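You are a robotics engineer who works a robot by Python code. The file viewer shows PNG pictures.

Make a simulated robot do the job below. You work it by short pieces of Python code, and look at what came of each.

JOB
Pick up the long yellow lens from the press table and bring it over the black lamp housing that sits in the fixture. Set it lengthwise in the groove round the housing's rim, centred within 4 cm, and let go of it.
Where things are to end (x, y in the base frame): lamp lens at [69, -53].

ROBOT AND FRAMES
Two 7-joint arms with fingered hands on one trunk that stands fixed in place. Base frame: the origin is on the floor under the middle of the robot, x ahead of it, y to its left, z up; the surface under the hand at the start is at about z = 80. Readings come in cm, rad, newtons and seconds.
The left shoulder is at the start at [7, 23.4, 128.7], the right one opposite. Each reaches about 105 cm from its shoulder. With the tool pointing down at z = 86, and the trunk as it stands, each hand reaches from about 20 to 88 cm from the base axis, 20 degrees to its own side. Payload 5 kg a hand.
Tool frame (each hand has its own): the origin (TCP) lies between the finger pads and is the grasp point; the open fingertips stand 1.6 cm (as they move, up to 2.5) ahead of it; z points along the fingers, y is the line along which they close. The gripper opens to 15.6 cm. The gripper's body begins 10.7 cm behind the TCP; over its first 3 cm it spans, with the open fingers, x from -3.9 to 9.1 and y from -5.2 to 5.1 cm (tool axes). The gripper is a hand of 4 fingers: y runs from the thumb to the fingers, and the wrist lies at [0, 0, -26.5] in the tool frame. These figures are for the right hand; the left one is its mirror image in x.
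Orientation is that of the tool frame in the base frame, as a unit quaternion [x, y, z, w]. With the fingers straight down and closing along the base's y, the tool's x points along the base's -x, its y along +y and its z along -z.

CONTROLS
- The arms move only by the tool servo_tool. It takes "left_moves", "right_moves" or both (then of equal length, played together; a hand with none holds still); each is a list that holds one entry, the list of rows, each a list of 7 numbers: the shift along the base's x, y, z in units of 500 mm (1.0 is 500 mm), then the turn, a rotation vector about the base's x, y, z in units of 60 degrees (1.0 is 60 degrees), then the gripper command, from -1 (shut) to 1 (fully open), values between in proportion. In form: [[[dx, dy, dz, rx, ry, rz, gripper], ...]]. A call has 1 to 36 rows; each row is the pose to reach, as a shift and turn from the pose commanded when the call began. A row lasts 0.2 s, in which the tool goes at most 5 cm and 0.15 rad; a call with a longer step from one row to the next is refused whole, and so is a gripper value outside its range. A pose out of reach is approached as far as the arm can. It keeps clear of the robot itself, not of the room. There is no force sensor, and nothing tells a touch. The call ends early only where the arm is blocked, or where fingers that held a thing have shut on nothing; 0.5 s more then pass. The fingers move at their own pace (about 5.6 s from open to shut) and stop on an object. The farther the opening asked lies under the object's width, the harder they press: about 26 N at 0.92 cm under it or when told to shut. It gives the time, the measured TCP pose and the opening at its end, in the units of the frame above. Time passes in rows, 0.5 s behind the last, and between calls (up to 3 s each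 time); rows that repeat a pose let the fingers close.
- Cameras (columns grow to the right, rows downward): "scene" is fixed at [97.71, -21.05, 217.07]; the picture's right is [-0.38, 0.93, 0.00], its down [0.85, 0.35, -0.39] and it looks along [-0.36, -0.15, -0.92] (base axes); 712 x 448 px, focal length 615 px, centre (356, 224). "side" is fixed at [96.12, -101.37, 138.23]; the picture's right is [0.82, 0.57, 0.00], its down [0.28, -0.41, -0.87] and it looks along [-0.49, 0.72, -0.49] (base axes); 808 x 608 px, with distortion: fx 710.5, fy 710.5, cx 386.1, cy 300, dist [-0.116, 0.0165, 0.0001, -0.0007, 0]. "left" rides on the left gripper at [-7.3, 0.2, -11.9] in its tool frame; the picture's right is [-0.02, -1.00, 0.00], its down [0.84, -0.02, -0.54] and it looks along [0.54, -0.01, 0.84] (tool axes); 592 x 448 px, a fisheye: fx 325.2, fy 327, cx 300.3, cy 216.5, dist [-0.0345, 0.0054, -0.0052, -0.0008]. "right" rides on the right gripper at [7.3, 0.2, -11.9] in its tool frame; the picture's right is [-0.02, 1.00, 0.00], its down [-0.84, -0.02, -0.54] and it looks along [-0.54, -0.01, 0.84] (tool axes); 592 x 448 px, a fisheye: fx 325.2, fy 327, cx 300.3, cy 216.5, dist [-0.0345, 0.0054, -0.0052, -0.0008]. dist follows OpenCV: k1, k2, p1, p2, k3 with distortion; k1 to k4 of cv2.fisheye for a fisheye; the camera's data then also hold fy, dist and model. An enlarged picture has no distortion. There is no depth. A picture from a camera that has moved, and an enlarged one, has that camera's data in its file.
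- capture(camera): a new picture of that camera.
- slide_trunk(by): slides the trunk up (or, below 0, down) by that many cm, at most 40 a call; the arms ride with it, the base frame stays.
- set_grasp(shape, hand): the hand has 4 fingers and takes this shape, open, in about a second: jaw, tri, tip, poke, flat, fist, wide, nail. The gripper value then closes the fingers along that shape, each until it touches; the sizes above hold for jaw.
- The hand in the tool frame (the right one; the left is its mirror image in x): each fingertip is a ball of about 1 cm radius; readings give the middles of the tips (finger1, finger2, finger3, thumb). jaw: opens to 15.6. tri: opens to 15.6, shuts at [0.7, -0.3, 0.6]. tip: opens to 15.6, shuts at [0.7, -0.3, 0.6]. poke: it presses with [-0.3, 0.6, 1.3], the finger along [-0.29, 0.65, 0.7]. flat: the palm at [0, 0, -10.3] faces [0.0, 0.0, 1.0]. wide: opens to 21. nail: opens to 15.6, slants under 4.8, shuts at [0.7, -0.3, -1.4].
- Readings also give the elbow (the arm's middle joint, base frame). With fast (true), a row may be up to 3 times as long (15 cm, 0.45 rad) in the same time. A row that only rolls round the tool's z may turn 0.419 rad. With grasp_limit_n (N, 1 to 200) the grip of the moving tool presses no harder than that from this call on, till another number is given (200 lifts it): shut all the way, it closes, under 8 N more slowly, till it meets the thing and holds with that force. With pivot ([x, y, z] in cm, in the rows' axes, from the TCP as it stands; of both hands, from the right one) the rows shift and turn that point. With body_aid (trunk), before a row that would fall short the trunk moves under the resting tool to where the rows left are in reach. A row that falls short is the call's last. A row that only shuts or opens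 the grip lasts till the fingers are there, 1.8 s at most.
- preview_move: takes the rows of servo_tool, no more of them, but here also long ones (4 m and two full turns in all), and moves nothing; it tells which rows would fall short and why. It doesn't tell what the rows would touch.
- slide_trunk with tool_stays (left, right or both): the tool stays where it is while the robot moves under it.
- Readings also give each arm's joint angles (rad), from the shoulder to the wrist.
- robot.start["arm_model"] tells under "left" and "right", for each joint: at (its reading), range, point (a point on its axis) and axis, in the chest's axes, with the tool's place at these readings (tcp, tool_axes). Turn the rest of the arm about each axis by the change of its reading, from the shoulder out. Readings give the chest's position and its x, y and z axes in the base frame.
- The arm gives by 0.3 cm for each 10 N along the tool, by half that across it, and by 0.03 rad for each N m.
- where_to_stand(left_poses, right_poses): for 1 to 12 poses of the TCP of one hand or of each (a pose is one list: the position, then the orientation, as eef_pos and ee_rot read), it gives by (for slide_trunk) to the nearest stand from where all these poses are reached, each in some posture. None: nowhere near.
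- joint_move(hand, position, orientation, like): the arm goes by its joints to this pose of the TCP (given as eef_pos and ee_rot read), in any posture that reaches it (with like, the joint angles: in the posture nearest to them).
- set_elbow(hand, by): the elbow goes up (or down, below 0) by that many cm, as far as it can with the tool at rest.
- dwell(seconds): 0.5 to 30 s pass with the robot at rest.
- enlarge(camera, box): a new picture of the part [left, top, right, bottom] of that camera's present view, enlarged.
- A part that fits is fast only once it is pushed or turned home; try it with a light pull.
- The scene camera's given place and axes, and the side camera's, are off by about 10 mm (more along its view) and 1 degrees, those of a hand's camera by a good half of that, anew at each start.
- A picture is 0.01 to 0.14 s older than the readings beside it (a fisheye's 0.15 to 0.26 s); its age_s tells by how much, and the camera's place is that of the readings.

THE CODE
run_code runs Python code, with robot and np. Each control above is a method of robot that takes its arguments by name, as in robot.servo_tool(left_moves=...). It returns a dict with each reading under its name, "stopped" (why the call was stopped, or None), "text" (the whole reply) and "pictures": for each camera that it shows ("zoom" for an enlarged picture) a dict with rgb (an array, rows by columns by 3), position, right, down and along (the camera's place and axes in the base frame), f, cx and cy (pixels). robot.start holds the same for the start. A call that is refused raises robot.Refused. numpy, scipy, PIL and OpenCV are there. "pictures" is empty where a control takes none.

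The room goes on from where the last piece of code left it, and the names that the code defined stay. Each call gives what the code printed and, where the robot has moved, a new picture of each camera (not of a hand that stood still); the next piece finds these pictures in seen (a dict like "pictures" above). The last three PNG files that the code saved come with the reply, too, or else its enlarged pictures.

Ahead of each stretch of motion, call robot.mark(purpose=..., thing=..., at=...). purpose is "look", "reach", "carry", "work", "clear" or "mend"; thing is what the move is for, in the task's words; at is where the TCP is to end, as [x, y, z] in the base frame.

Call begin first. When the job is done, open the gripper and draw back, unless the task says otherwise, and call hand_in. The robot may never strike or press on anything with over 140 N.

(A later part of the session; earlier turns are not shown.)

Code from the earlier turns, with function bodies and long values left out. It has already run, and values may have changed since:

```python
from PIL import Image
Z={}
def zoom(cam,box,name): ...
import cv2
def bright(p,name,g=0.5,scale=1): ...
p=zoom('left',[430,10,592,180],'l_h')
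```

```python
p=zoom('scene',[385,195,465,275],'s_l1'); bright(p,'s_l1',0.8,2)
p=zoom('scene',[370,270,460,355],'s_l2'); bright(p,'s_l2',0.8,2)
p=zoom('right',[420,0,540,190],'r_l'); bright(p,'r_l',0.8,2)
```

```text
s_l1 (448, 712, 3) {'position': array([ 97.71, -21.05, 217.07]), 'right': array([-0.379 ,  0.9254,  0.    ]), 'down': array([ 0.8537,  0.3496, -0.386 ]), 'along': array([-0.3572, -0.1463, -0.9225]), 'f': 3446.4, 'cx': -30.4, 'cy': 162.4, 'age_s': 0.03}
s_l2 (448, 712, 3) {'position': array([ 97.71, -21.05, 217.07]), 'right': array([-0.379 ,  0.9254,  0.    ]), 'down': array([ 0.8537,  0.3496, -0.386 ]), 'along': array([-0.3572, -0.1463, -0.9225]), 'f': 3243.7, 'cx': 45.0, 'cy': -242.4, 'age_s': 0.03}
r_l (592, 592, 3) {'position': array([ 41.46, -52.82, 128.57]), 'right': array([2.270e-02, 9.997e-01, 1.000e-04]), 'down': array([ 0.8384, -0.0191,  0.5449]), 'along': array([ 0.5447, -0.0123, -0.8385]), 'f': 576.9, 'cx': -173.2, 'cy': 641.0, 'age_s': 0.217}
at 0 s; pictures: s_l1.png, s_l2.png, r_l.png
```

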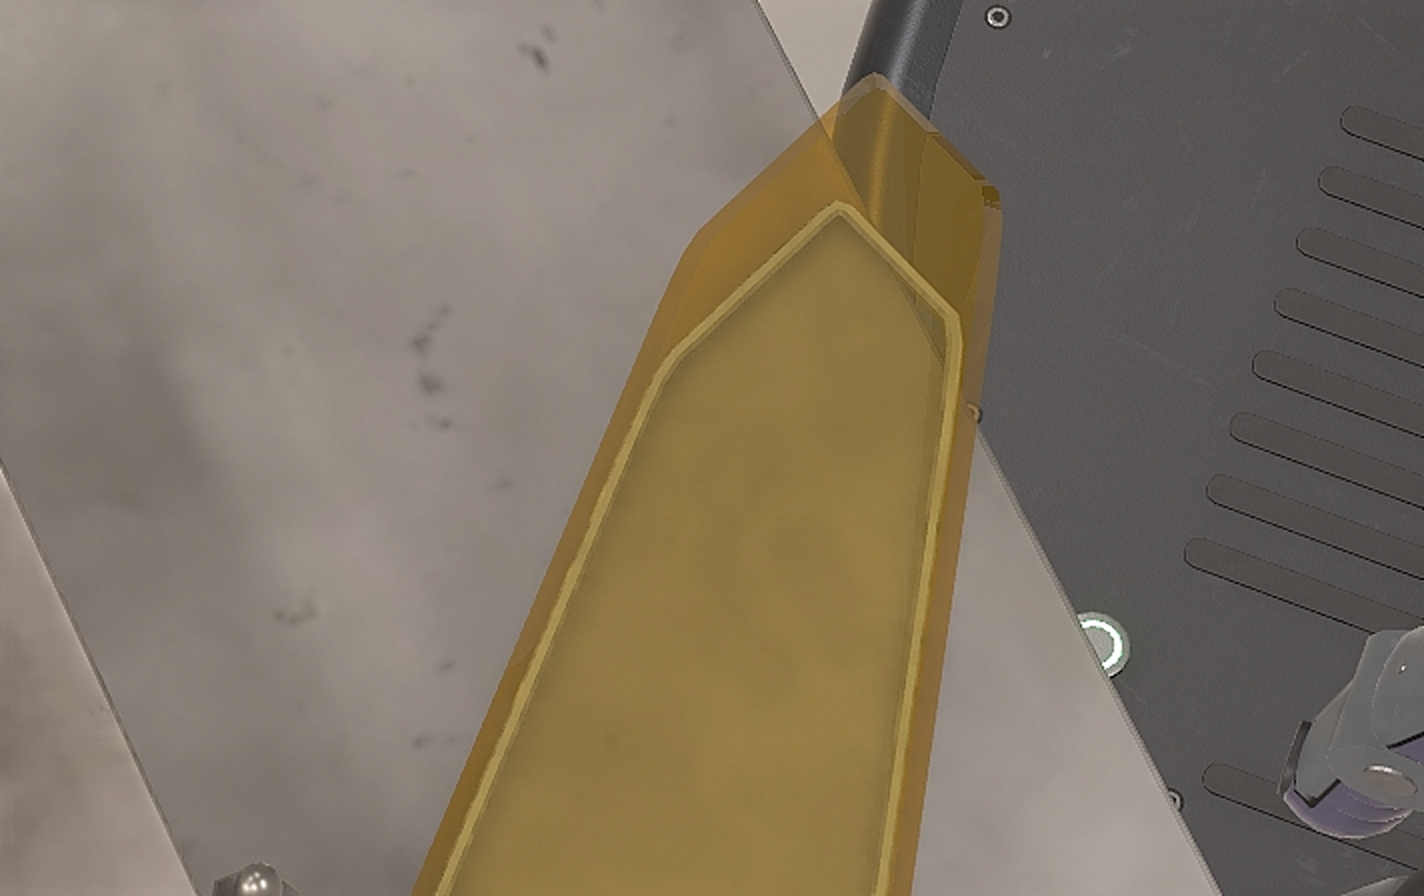

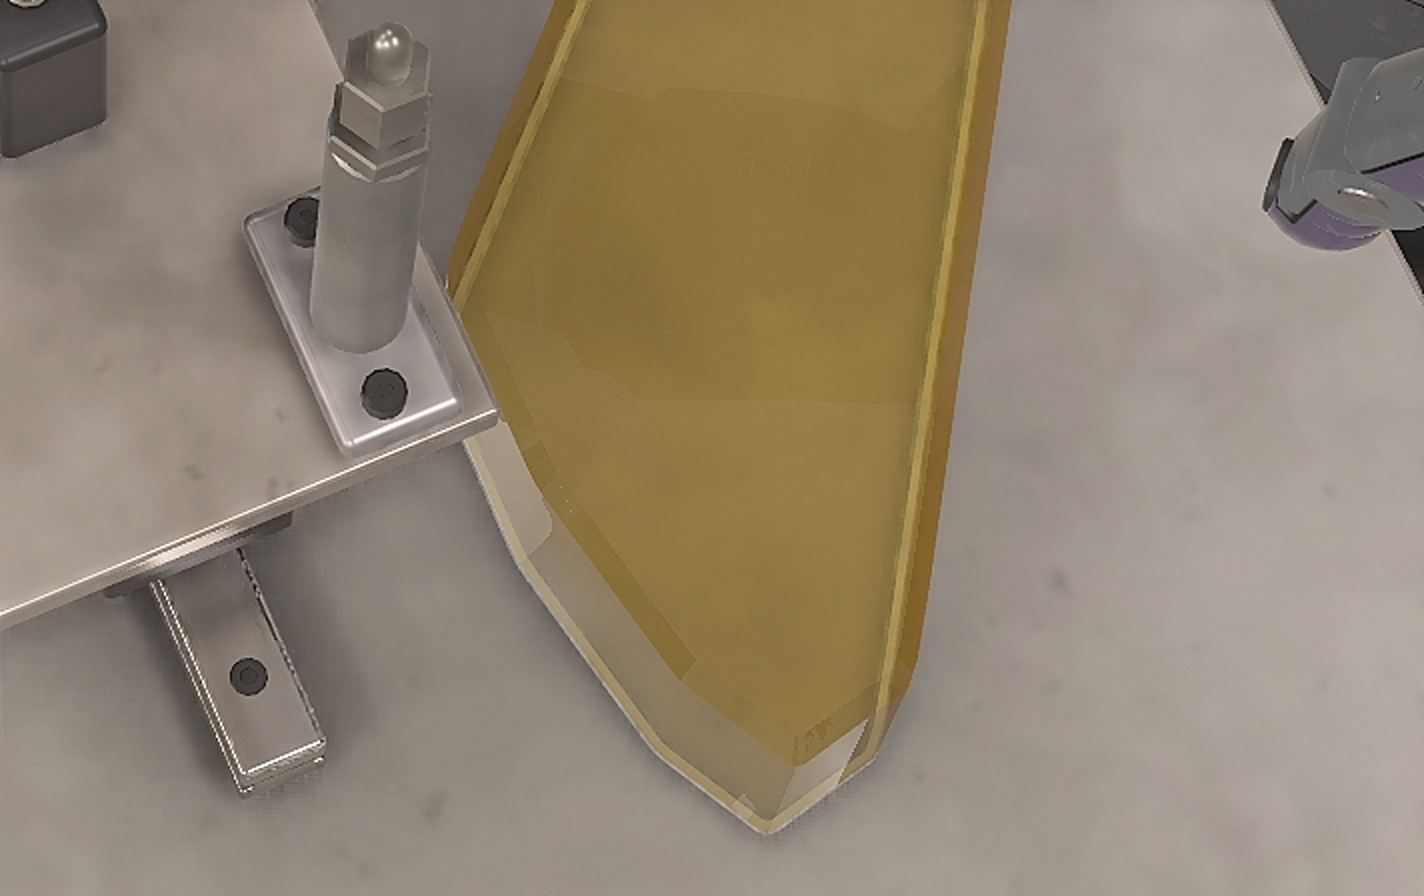

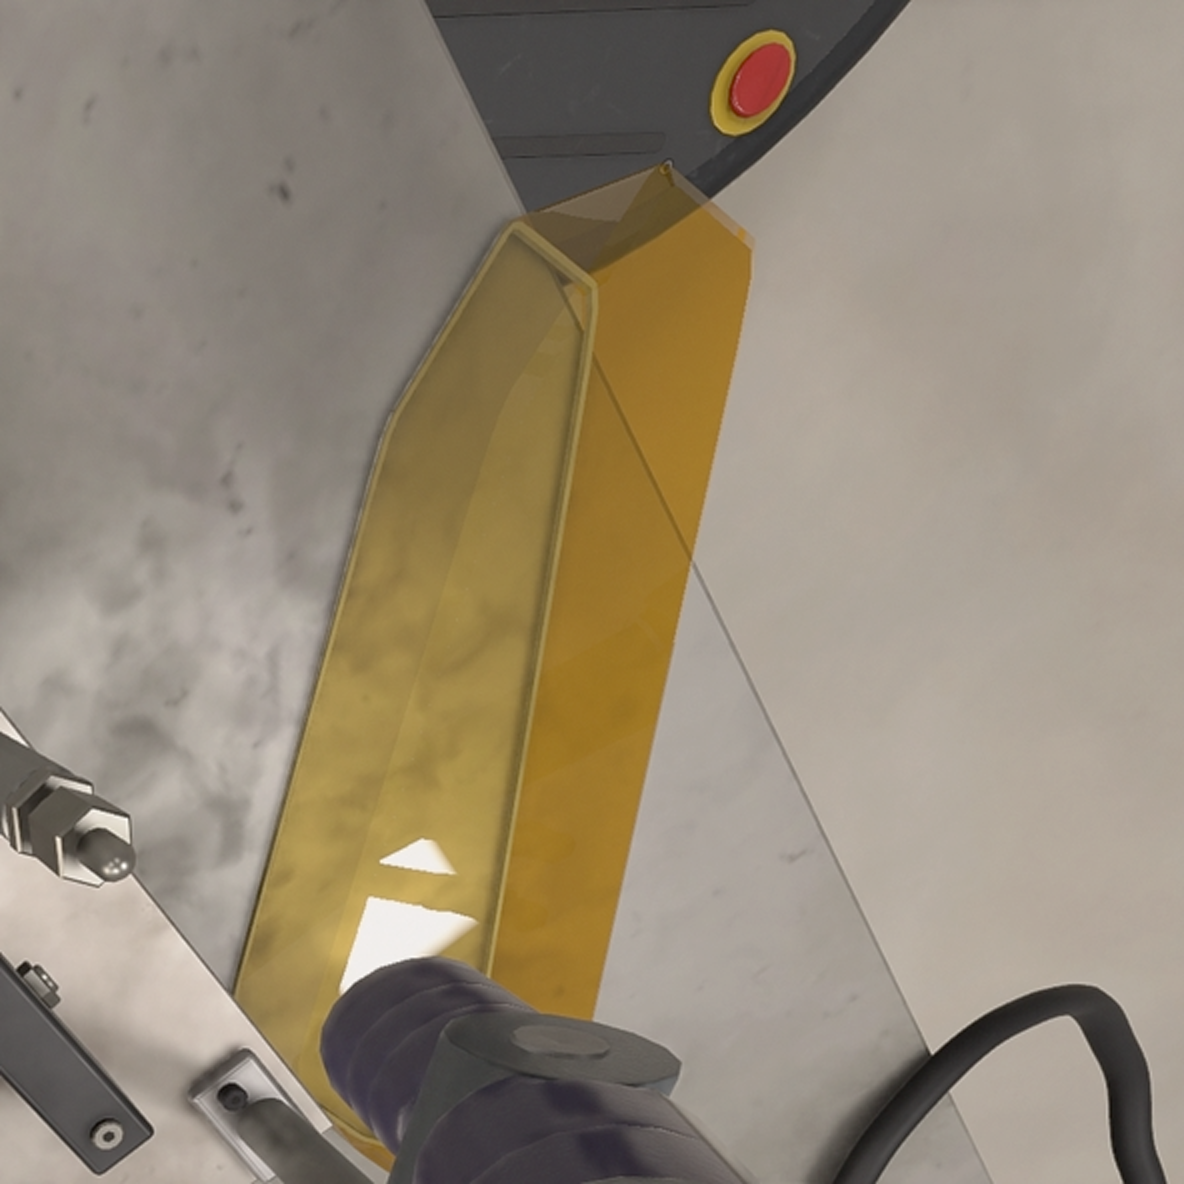

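```python
from scipy.optimize import least_squares
from scipy.spatial.transform import Rotation as Rot
np.set_printoptions(precision=2,suppress=True,linewidth=160)
camof=lambda n:{'s':'scene','d':'side','l':'left','r':'right'}[n[0]]
obs={
'S1':[('s_h1',382,868,2),('s_h2',1240,654,2),('r_hous',675,828,2),('d_h1',1497,820,2),('l_h',909,719,2)],
'S2':[('s_h2',874,743,2),('r_hous',516,911,2),('d_h2',1276,70,2),('l_h',1128,596,2)],
'S3':[('s_h2',613,784,2),('r_hous',416,995,2),('d_h2',1391,282,2)],
'S4':[('s_h2',380,825,2),('r_hous',328,1058,2),('d_h2',1509,532,2)],
'E1':[('s_h1',1082,117,2),('r_hous',896,99,2),('d_h1',168,333,2),('l_h',451,1141,2)],
'E2':[('s_h1',1232,454,2),('r_hous',1084,303,2),('r_l',107,1136,2)],
'T1':[('s_h1',193,254,2),('r_hous',337,541,2),('d_h1',138,1045,2),('l_h',874,984,2)],
'T2':[('s_h2',363,212,2),('r_hous',86,769,2),('d_hous',232,473,1)],
'B1':[('s_l2',385,390,2),('l_lens',373,202,1),('d_h1',1285,345,2),('r_l',235,1098,2)],
'R1':[('s_l2',248,676,2),('l_lens',369,106,1)],
'P1':[('s_l2',391,43,2),('l_lens',556,294,1),('d_lens',523,8,1)],
'P2':[('r_l',113,861,2),('d_lens',38,44,1)],
'LA':[('s_l1',840,206,2),('r_l',515,226,2),('l_lens',211,512,1),('d_lens',80,280,1)],
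'LB':[('s_l1',955,318,2),('r_l',594,287,2),('l_lens',182,491,1),('d_lens',143,264,1)],
'LW':[('s_l2',768,830,2),('l_lens',195,125,1),('d_lens',697,408,1)],
'G':[('s_l1',1096,646,2),('l_lens',66,417,1)],
'I1':[('s_h2',607,632,2),('d_h2',1080,300,2),('r_hous',372,939,2)],
'I2':[('s_h2',604,322,2),('d_h1',938,1075,2),('r_hous',288,947,2)],
}
def camR(p): return np.stack([p['right'],p['down'],p['along']],1)
def ortho(M):
    u,s,vt=np.linalg.svd(M); return u@vt
cams=['scene','side','left','right']
corr={c:np.zeros(6) for c in cams}
def pose(p,c,cr=None):
    d=(cr or corr)[c]
    R0=ortho(camR(p))
    return p['position']+R0@d[:3], R0@Rot.from_rotvec(d[3:]).as_matrix()
def proj(p,c,X,cr=None):
    t,R=pose(p,c,cr)
    x=(np.asarray(X,float)-t)@R
    return np.stack([p['f']*x[...,0]/x[...,2]+p['cx'],p.get('fy',p['f'])*x[...,1]/x[...,2]+p['cy']],-1)
def ray(n,u,v,s=1,cr=None):
    p=Z[n]; t,R=pose(p,camof(n),cr)
    d=R@np.array([(u/s-p['cx'])/p['f'],(v/s-p['cy'])/p['f'],1]); return t,d/np.linalg.norm(d)
def tri(ol,ret=False):
    A=np.zeros((3,3));b=np.zeros(3);rs=[ray(*o) for o in ol]
    for t,d in rs:
        M=np.eye(3)-np.outer(d,d);A+=M;b+=M@t
    X=np.linalg.solve(A,b)
    if ret: return X,np.array([np.linalg.norm(np.cross(X-t,d)) for t,d in rs])
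    return X
def onz(n,u,v,s,z):
    t,d=ray(n,u,v,s); return t+d*(z-t[2])/d[2]
for k,o in obs.items(): print(k,*tri(o,True))
names=list(obs)
sig={'scene':[.6,.6,1.0]+[np.radians(.6)]*3,'side':[.6,.6,1.0]+[np.radians(.6)]*3,'left':[.35,.35,.55]+[np.radians(.35)]*3,'right':[.35,.35,.55]+[np.radians(.35)]*3}
def res(x):
    cr={c:x[6*i:6*i+6] for i,c in enumerate(cams)}
    r=[cr[c]/sig[c] for c in cams]
    P=x[24:].reshape(-1,3)
    for k,X in zip(names,P):
        for n,u,v,s in obs[k]:
            r.append((proj(Z[n],camof(n),X,cr)-np.array([u,v])/s)/(1.5 if n[0] in 'sd' else 0.8))
    return np.concatenate(r)
x0=np.concatenate([np.zeros(24)]+[tri(obs[k]) for k in names])
sol=least_squares(res,x0,loss='soft_l1',f_scale=2)
corr={c:sol.x[6*i:6*i+6] for i,c in enumerate(cams)}
for c in cams: print(c,corr[c][:3],np.degrees(corr[c][3:]))
for k,o in obs.items(): print(k,*tri(o,True))
```

```text
S1 [ 76.04 -50.46  97.9 ] [0.23 0.23 0.52 0.4  0.63]
S2 [ 80.16 -56.12  97.88] [0.26 0.6  0.49 0.69]
S3 [ 83.07 -59.65  98.81] [0.15 0.47 0.37]
S4 [ 85.54 -62.99  99.64] [0.16 0.44 0.34]
E1 [ 52.69 -44.67  92.99] [0.63 0.55 0.73 0.4 ]
E2 [ 59.24 -37.81  92.67] [0.33 0.18 0.15]
T1 [ 64.63 -61.    96.5 ] [0.48 0.7  0.75 0.7 ]
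T2 [ 74.31 -70.76  95.76] [0.09 0.6  0.67]
B1 [ 62.26 -29.25  86.68] [0.91 0.72 1.17 1.71]
R1 [ 68.31 -29.56  82.68] [0.48 0.48]
P1 [ 61.3  -30.15 104.42] [0.42 0.16 0.31]
P2 [ 46.87 -44.17 104.58] [0.49 0.49]
LA [ 33.94 -26.2   80.14] [0.82 0.53 0.34 0.9 ]
LB [ 35.7  -22.99  80.05] [0.62 0.48 0.45 0.72]
LW [ 66.67 -18.61  79.88] [0.6  0.52 0.1 ]
G [ 25.89 -16.18  40.75] [0.38 0.38]
I1 [ 80.47 -61.17  98.35] [0.23 0.44 0.59]
I2 [ 75.74 -62.75 102.23] [0.17 0.48 0.53]
scene [-0.24  0.61 -0.03] [0.45 0.06 0.14]
side [ 0.41 -0.5   2.57] [-0.51  0.09  0.17]
left [-0.21  0.04 -0.08] [ 0.23 -0.41 -0.19]
right [-0.64 -0.12 -0.13] [-0.16 -0.14  0.01]
S1 [ 75.94 -50.69  97.88] [0.02 0.01 0.02 0.02 0.04]
S2 [ 80.05 -56.28  97.94] [0.01 0.02 0.02 0.01]
S3 [ 82.77 -59.96  99.38] [0.01 0.03 0.03]
S4 [ 85.17 -63.26 100.28] [0.03 0.03 0.01]
E1 [ 52.71 -44.73  92.66] [0.04 0.03 0.05 0.04]
E2 [ 59.09 -38.38  92.71] [0.01 0.01 0.02]
T1 [ 64.63 -61.04  96.52] [0.05 0.01 0.04 0.06]
T2 [ 74.1  -70.76  96.56] [0.04 0.06 0.04]
B1 [ 62.27 -29.33  86.24] [0.39 0.45 1.46 1.78]
R1 [ 68.05 -29.78  81.29] [0.01 0.01]
P1 [ 61.24 -30.2  103.87] [0.01 0.01 0.02]
P2 [ 47.28 -44.13 103.93] [0.04 0.04]
LA [ 33.79 -26.04  79.43] [0.06 0.15 0.13 0.14]
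LB [ 35.55 -22.82  79.32] [0.16 0.12 0.3  0.04]
LW [ 66.57 -18.49  79.42] [0.03 0.03 0.01]
G [ 20.47 -16.34  28.66] [0.03 0.03]
I1 [ 80.21 -61.44  98.94] [0.1  0.03 0.12]
I2 [ 75.61 -63.   102.72] [0.05 0.03 0.04]
at 0 s; pictures: none, as the robot has not moved
```

```python
obs['B1']=obs['B1'][:3]
def tips(st,h):
    return np.array(st[h+'_eef_pos'])+Rot.from_quat(st[h+'_ee_rot']).apply(np.array(st[h+'_fingertips']))
x0=np.concatenate([np.zeros(24)]+[tri(obs[k]) for k in names])
sol=least_squares(res,x0,loss='soft_l1',f_scale=2)
corr={c:sol.x[6*i:6*i+6] for i,c in enumerate(cams)}
for c in cams: print(c,corr[c][:3],np.degrees(corr[c][3:]))
for k,o in obs.items(): print(k,*tri(o,True))
def drawtips(name,T,g=0.7,scale=2):
    p=Z[name];a=(255*(p['rgb']/255.)**g).astype(np.uint8)
    a=cv2.resize(a,None,fx=scale,fy=scale,interpolation=cv2.INTER_CUBIC)
    t,R=pose(p,camof(name))
    for X in T:
        d=(X-t)/np.linalg.norm(X-t); e1=np.cross(d,[0.3,0.2,1]);e1/=np.linalg.norm(e1);e2=np.cross(d,e1)
        th=np.linspace(0,2*np.pi,40)
        uv=proj(p,camof(name),X+np.outer(np.cos(th),e1)+np.outer(np.sin(th),e2))*scale
        cv2.polylines(a,[uv.round().astype(np.int32)],True,(0,255,0),1)
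    Image.fromarray(a).save(name+'.png')
T=np.vstack([tips(robot.start,'right'),tips(robot.start,'left')])
zoom('side',[140,70,370,220],'d_tr');drawtips('d_tr',T)
zoom('side',[510,0,640,80],'d_tl');drawtips('d_tl',T)
zoom('scene',[230,110,370,195],'s_tr');drawtips('s_tr',T)
```

```text
scene [-0.1   0.54 -0.19] [0.41 0.   0.08]
side [ 0.31 -0.28  2.4 ] [-0.36  0.19  0.01]
left [-0.14  0.06 -0.08] [ 0.28 -0.49 -0.27]
right [-0.49 -0.07 -0.11] [-0.05 -0.32 -0.04]
S1 [ 75.98 -50.66  97.82] [0.01 0.01 0.02 0.03 0.03]
S2 [ 80.1  -56.27  97.86] [0.01 0.01 0.   0.01]
S3 [ 82.83 -59.96  99.28] [0.02 0.02 0.02]
S4 [ 85.24 -63.26 100.18] [0.03 0.04 0.02]
E1 [ 52.74 -44.7   92.6 ] [0.04 0.01 0.05 0.02]
E2 [ 59.1  -38.36  92.62] [0.02 0.01 0.03]
T1 [ 64.67 -61.04  96.43] [0.05 0.01 0.04 0.05]
T2 [ 74.17 -70.79  96.46] [0.04 0.06 0.03]
B1 [ 62.92 -28.82  87.66] [0.07 0.05 0.03]
R1 [ 68.1  -29.71  81.33] [0.01 0.01]
P1 [ 61.27 -30.15 103.91] [0.02 0.01 0.01]
P2 [ 47.27 -44.1  103.91] [0.01 0.01]
LA [ 33.82 -26.01  79.42] [0.05 0.09 0.1  0.08]
LB [ 35.59 -22.79  79.32] [0.17 0.14 0.33 0.09]
LW [ 66.63 -18.42  79.53] [0.04 0.04 0.04]
G [ 20.2  -16.31  27.82] [0.03 0.03]
I1 [ 80.27 -61.44  98.85] [0.1  0.03 0.11]
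I2 [ 75.66 -63.   102.63] [0.05 0.02 0.05]
d_tr (609, 808, 3) {'position': array([  96.12, -101.37,  138.23]), 'right': array([0.82, 0.57, 0.  ]), 'down': array([ 0.28, -0.41, -0.87]), 'along': array([-0.49,  0.72, -0.49]), 'f': 2427.6, 'cx': 862.9, 'cy': 844.9, 'age_s': 0.028}
d_tl (609, 808, 3) {'position': array([  96.12, -101.37,  138.23]), 'right': array([0.82, 0.57, 0.  ]), 'down': array([ 0.28, -0.41, -0.87]), 'along': array([-0.49,  0.72, -0.49]), 'f': 4158.5, 'cx': -736.6, 'cy': 1869.9, 'age_s': 0.028}
s_tr (448, 712, 3) {'position': array([ 97.71, -21.05, 217.07]), 'right': array([-0.38,  0.93,  0.  ]), 'down': array([ 0.85,  0.35, -0.39]), 'along': array([-0.36, -0.15, -0.92]), 'f': 3129.9, 'cx': 640.8, 'cy': 587.6, 'age_s': 0.03}
at 0 s; pictures: d_tr.png, d_tl.png, s_tr.png
```

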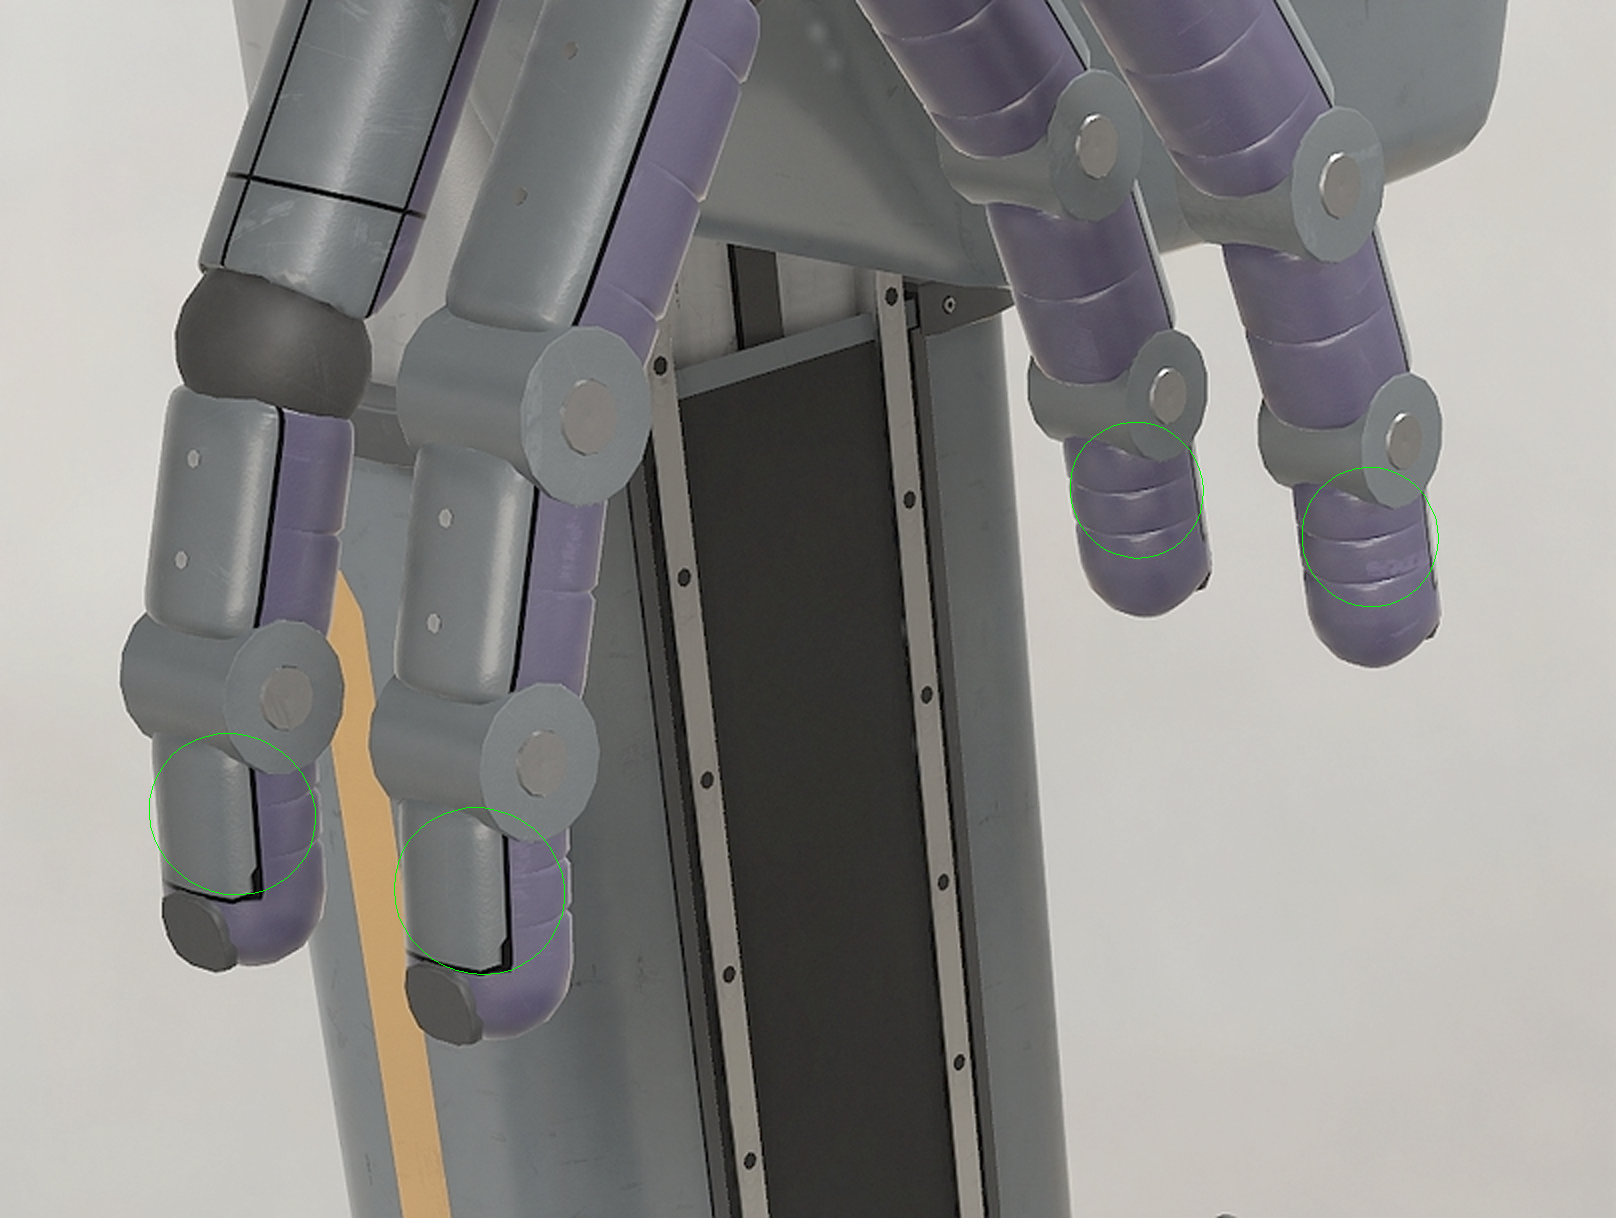

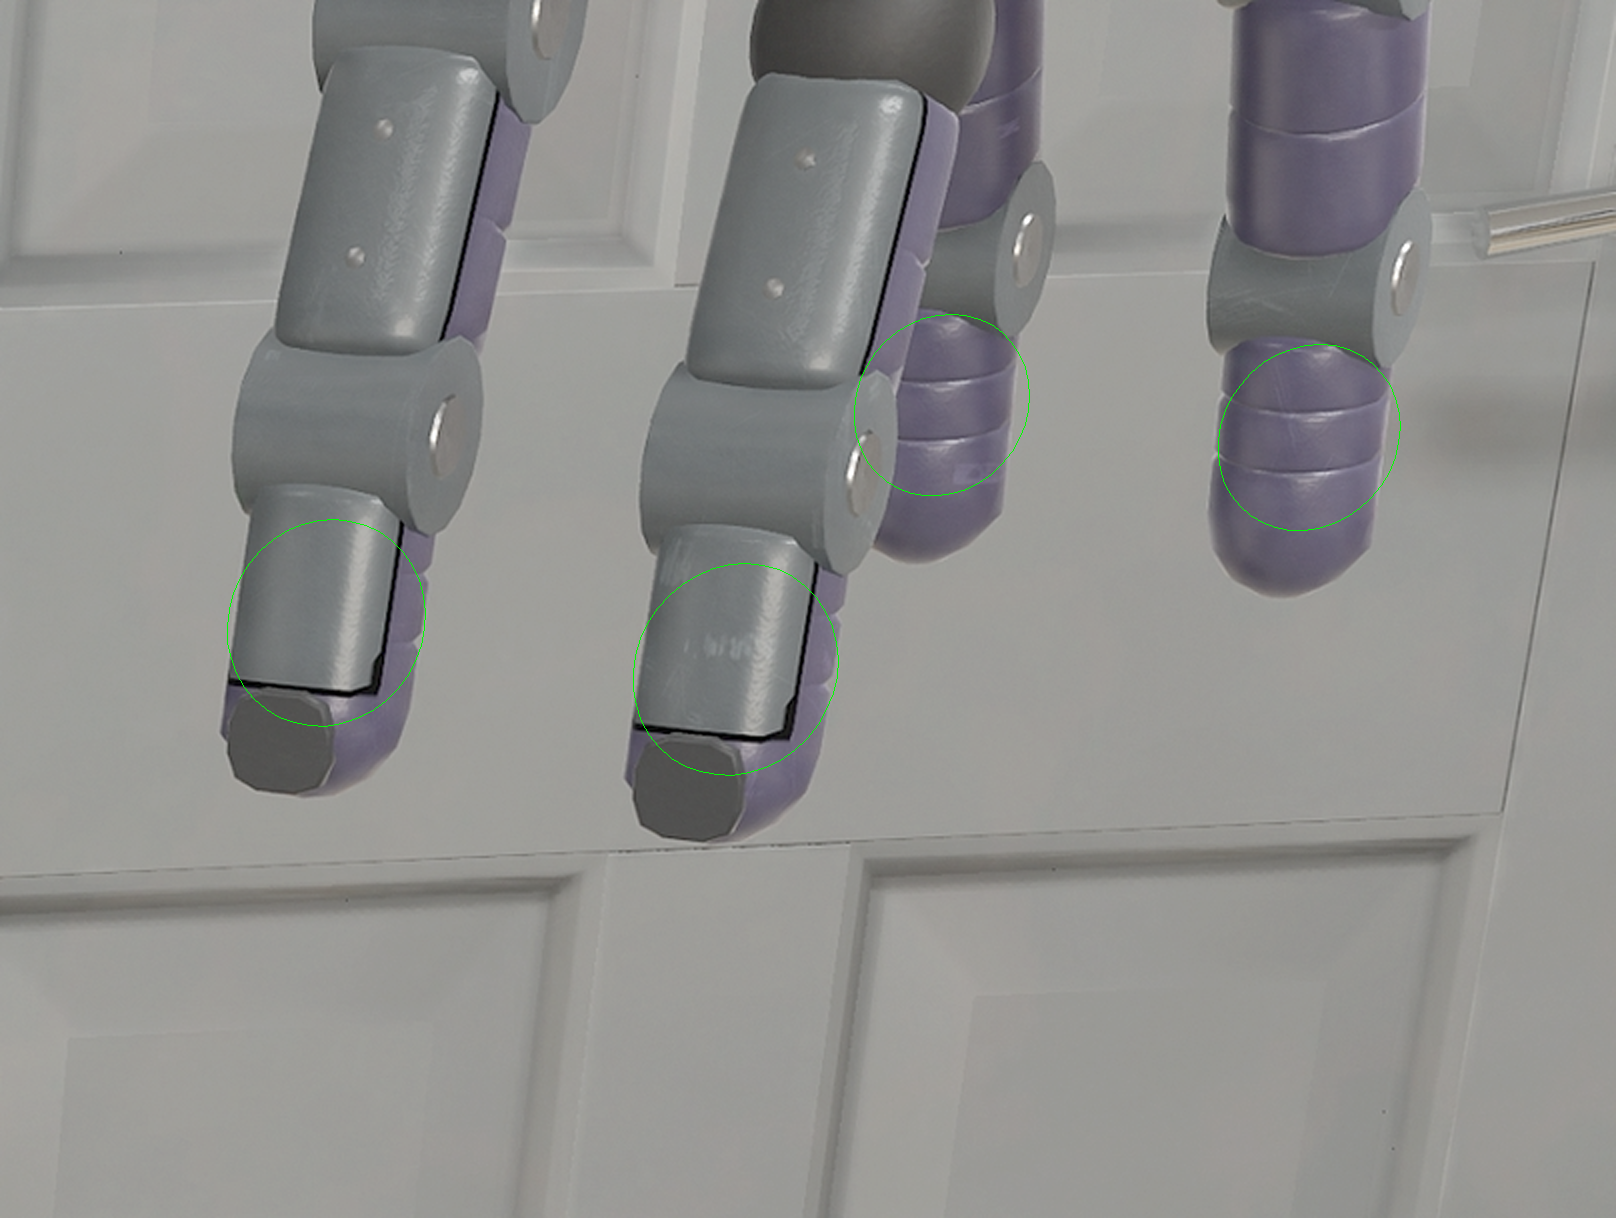

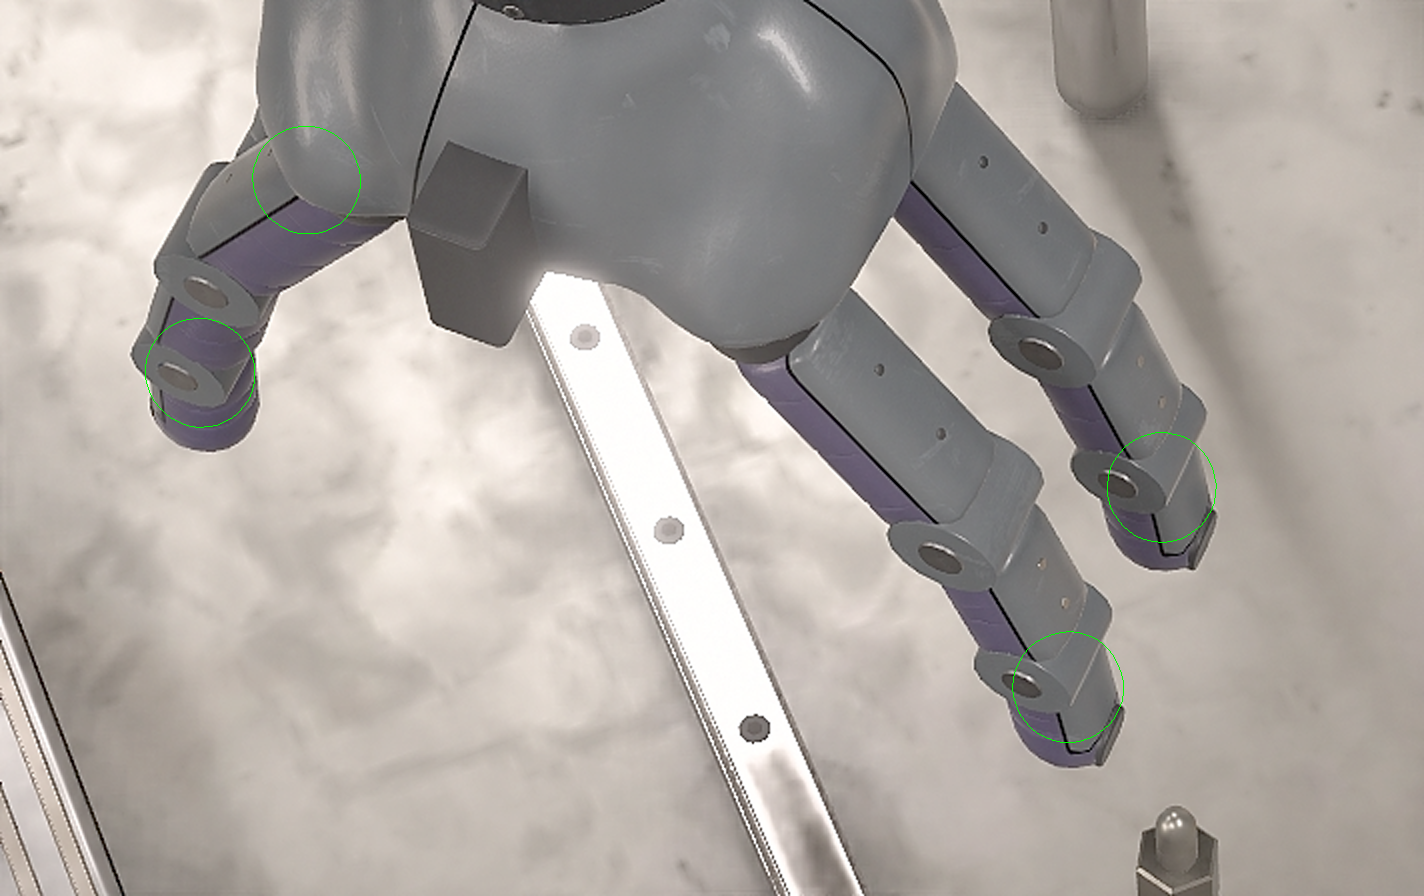

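```python
known=[('d_tr',1143,549,2,T[0]),('d_tr',1374,598,2,T[1]),('d_tr',490,957,2,T[2]),('d_tr',243,885,2,T[3]),
('d_tl',1296,504,2,T[4]),('d_tl',925,472,2,T[5]),('d_tl',317,693,2,T[6]),('d_tl',724,736,2,T[7]),
('s_tr',207,397,2,T[2]),('s_tr',1066,712,2,T[1]),('s_tr',1158,515,2,T[0])]
def res2(x):
    cr={c:x[6*i:6*i+6] for i,c in enumerate(cams)}
    r=[res(x)]
    for n,u,v,s,X in known: r.append((proj(Z[n],camof(n),X,cr)-np.array([u,v])/s)/3.)
    return np.concatenate(r)
sol=least_squares(res2,sol.x,loss='soft_l1',f_scale=2)
corr={c:sol.x[6*i:6*i+6] for i,c in enumerate(cams)}
for c in cams: print(c,corr[c][:3],np.degrees(corr[c][3:]))
for k,o in obs.items(): print(k,*tri(o,True))
print(res2(sol.x)[-22:]*3)
bright(Z['l_lens'],'l_lens',1.0,2)
p=zoom('side',[315,262,445,350],'d_l1'); bright(p,'d_l1',1,2)
p=zoom('side',[440,285,560,380],'d_l2'); bright(p,'d_l2',1,2)
```

```text
scene [-0.12  0.6  -0.68] [0.63 0.03 0.14]
side [ 0.23 -0.85  2.18] [-0.22  0.15  0.33]
left [-0.08  0.37 -0.58] [ 0.04 -0.44 -0.16]
right [-0.45  0.32 -0.8 ] [ 0.15 -0.41  0.06]
S1 [ 75.77 -50.7   98.54] [0.01 0.01 0.02 0.02 0.03]
S2 [ 79.89 -56.31  98.56] [0.02 0.01 0.   0.01]
S3 [ 82.61 -60.    99.97] [0.02 0.02 0.02]
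S4 [ 85.01 -63.3  100.86] [0.03 0.04 0.01]
E1 [ 52.56 -44.72  93.45] [0.04 0.   0.06 0.03]
E2 [ 58.92 -38.4   93.43] [0.02 0.01 0.03]
T1 [ 64.46 -61.05  97.22] [0.04 0.   0.03 0.05]
T2 [ 73.92 -70.8   97.2 ] [0.04 0.06 0.03]
B1 [ 62.73 -28.89  88.46] [0.07 0.05 0.03]
R1 [ 67.87 -29.8   82.11] [0.02 0.02]
P1 [ 61.15 -30.18 104.68] [0.03 0.01 0.02]
P2 [ 47.16 -44.1  104.76] [0.02 0.02]
LA [ 33.69 -26.06  80.41] [0.05 0.09 0.08 0.09]
LB [ 35.46 -22.85  80.29] [0.17 0.13 0.35 0.1 ]
LW [ 66.42 -18.54  80.31] [0.04 0.05 0.04]
G [ 20.   -16.45  29.16] [0.03 0.03]
I1 [ 80.05 -61.48  99.55] [0.1  0.03 0.11]
I2 [ 75.46 -63.02 103.35] [0.05 0.02 0.04]
[-1.1  -1.43 -0.05 -2.62  0.3   0.98  0.46 -1.57 -0.72 -1.92  1.65 -1.64 -0.37  2.13  0.24  3.47 -2.26  1.06  0.41 -0.45  0.76 -1.41]
d_l1 (609, 808, 3) {'position': array([  96.12, -101.37,  138.23]), 'right': array([0.82, 0.57, 0.  ]), 'down': array([ 0.28, -0.41, -0.87]), 'along': array([-0.49,  0.72, -0.49]), 'f': 4409.9, 'cx': 441.8, 'cy': 267.1, 'age_s': 0.028}
d_l2 (609, 808, 3) {'position': array([  96.12, -101.37,  138.23]), 'right': array([0.82, 0.57, 0.  ]), 'down': array([ 0.28, -0.41, -0.87]), 'along': array([-0.49,  0.72, -0.49]), 'f': 4518.0, 'cx': -325.5, 'cy': 95.9, 'age_s': 0.028}
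at 0 s; pictures: l_lens.png, d_l1.png, d_l2.png
```

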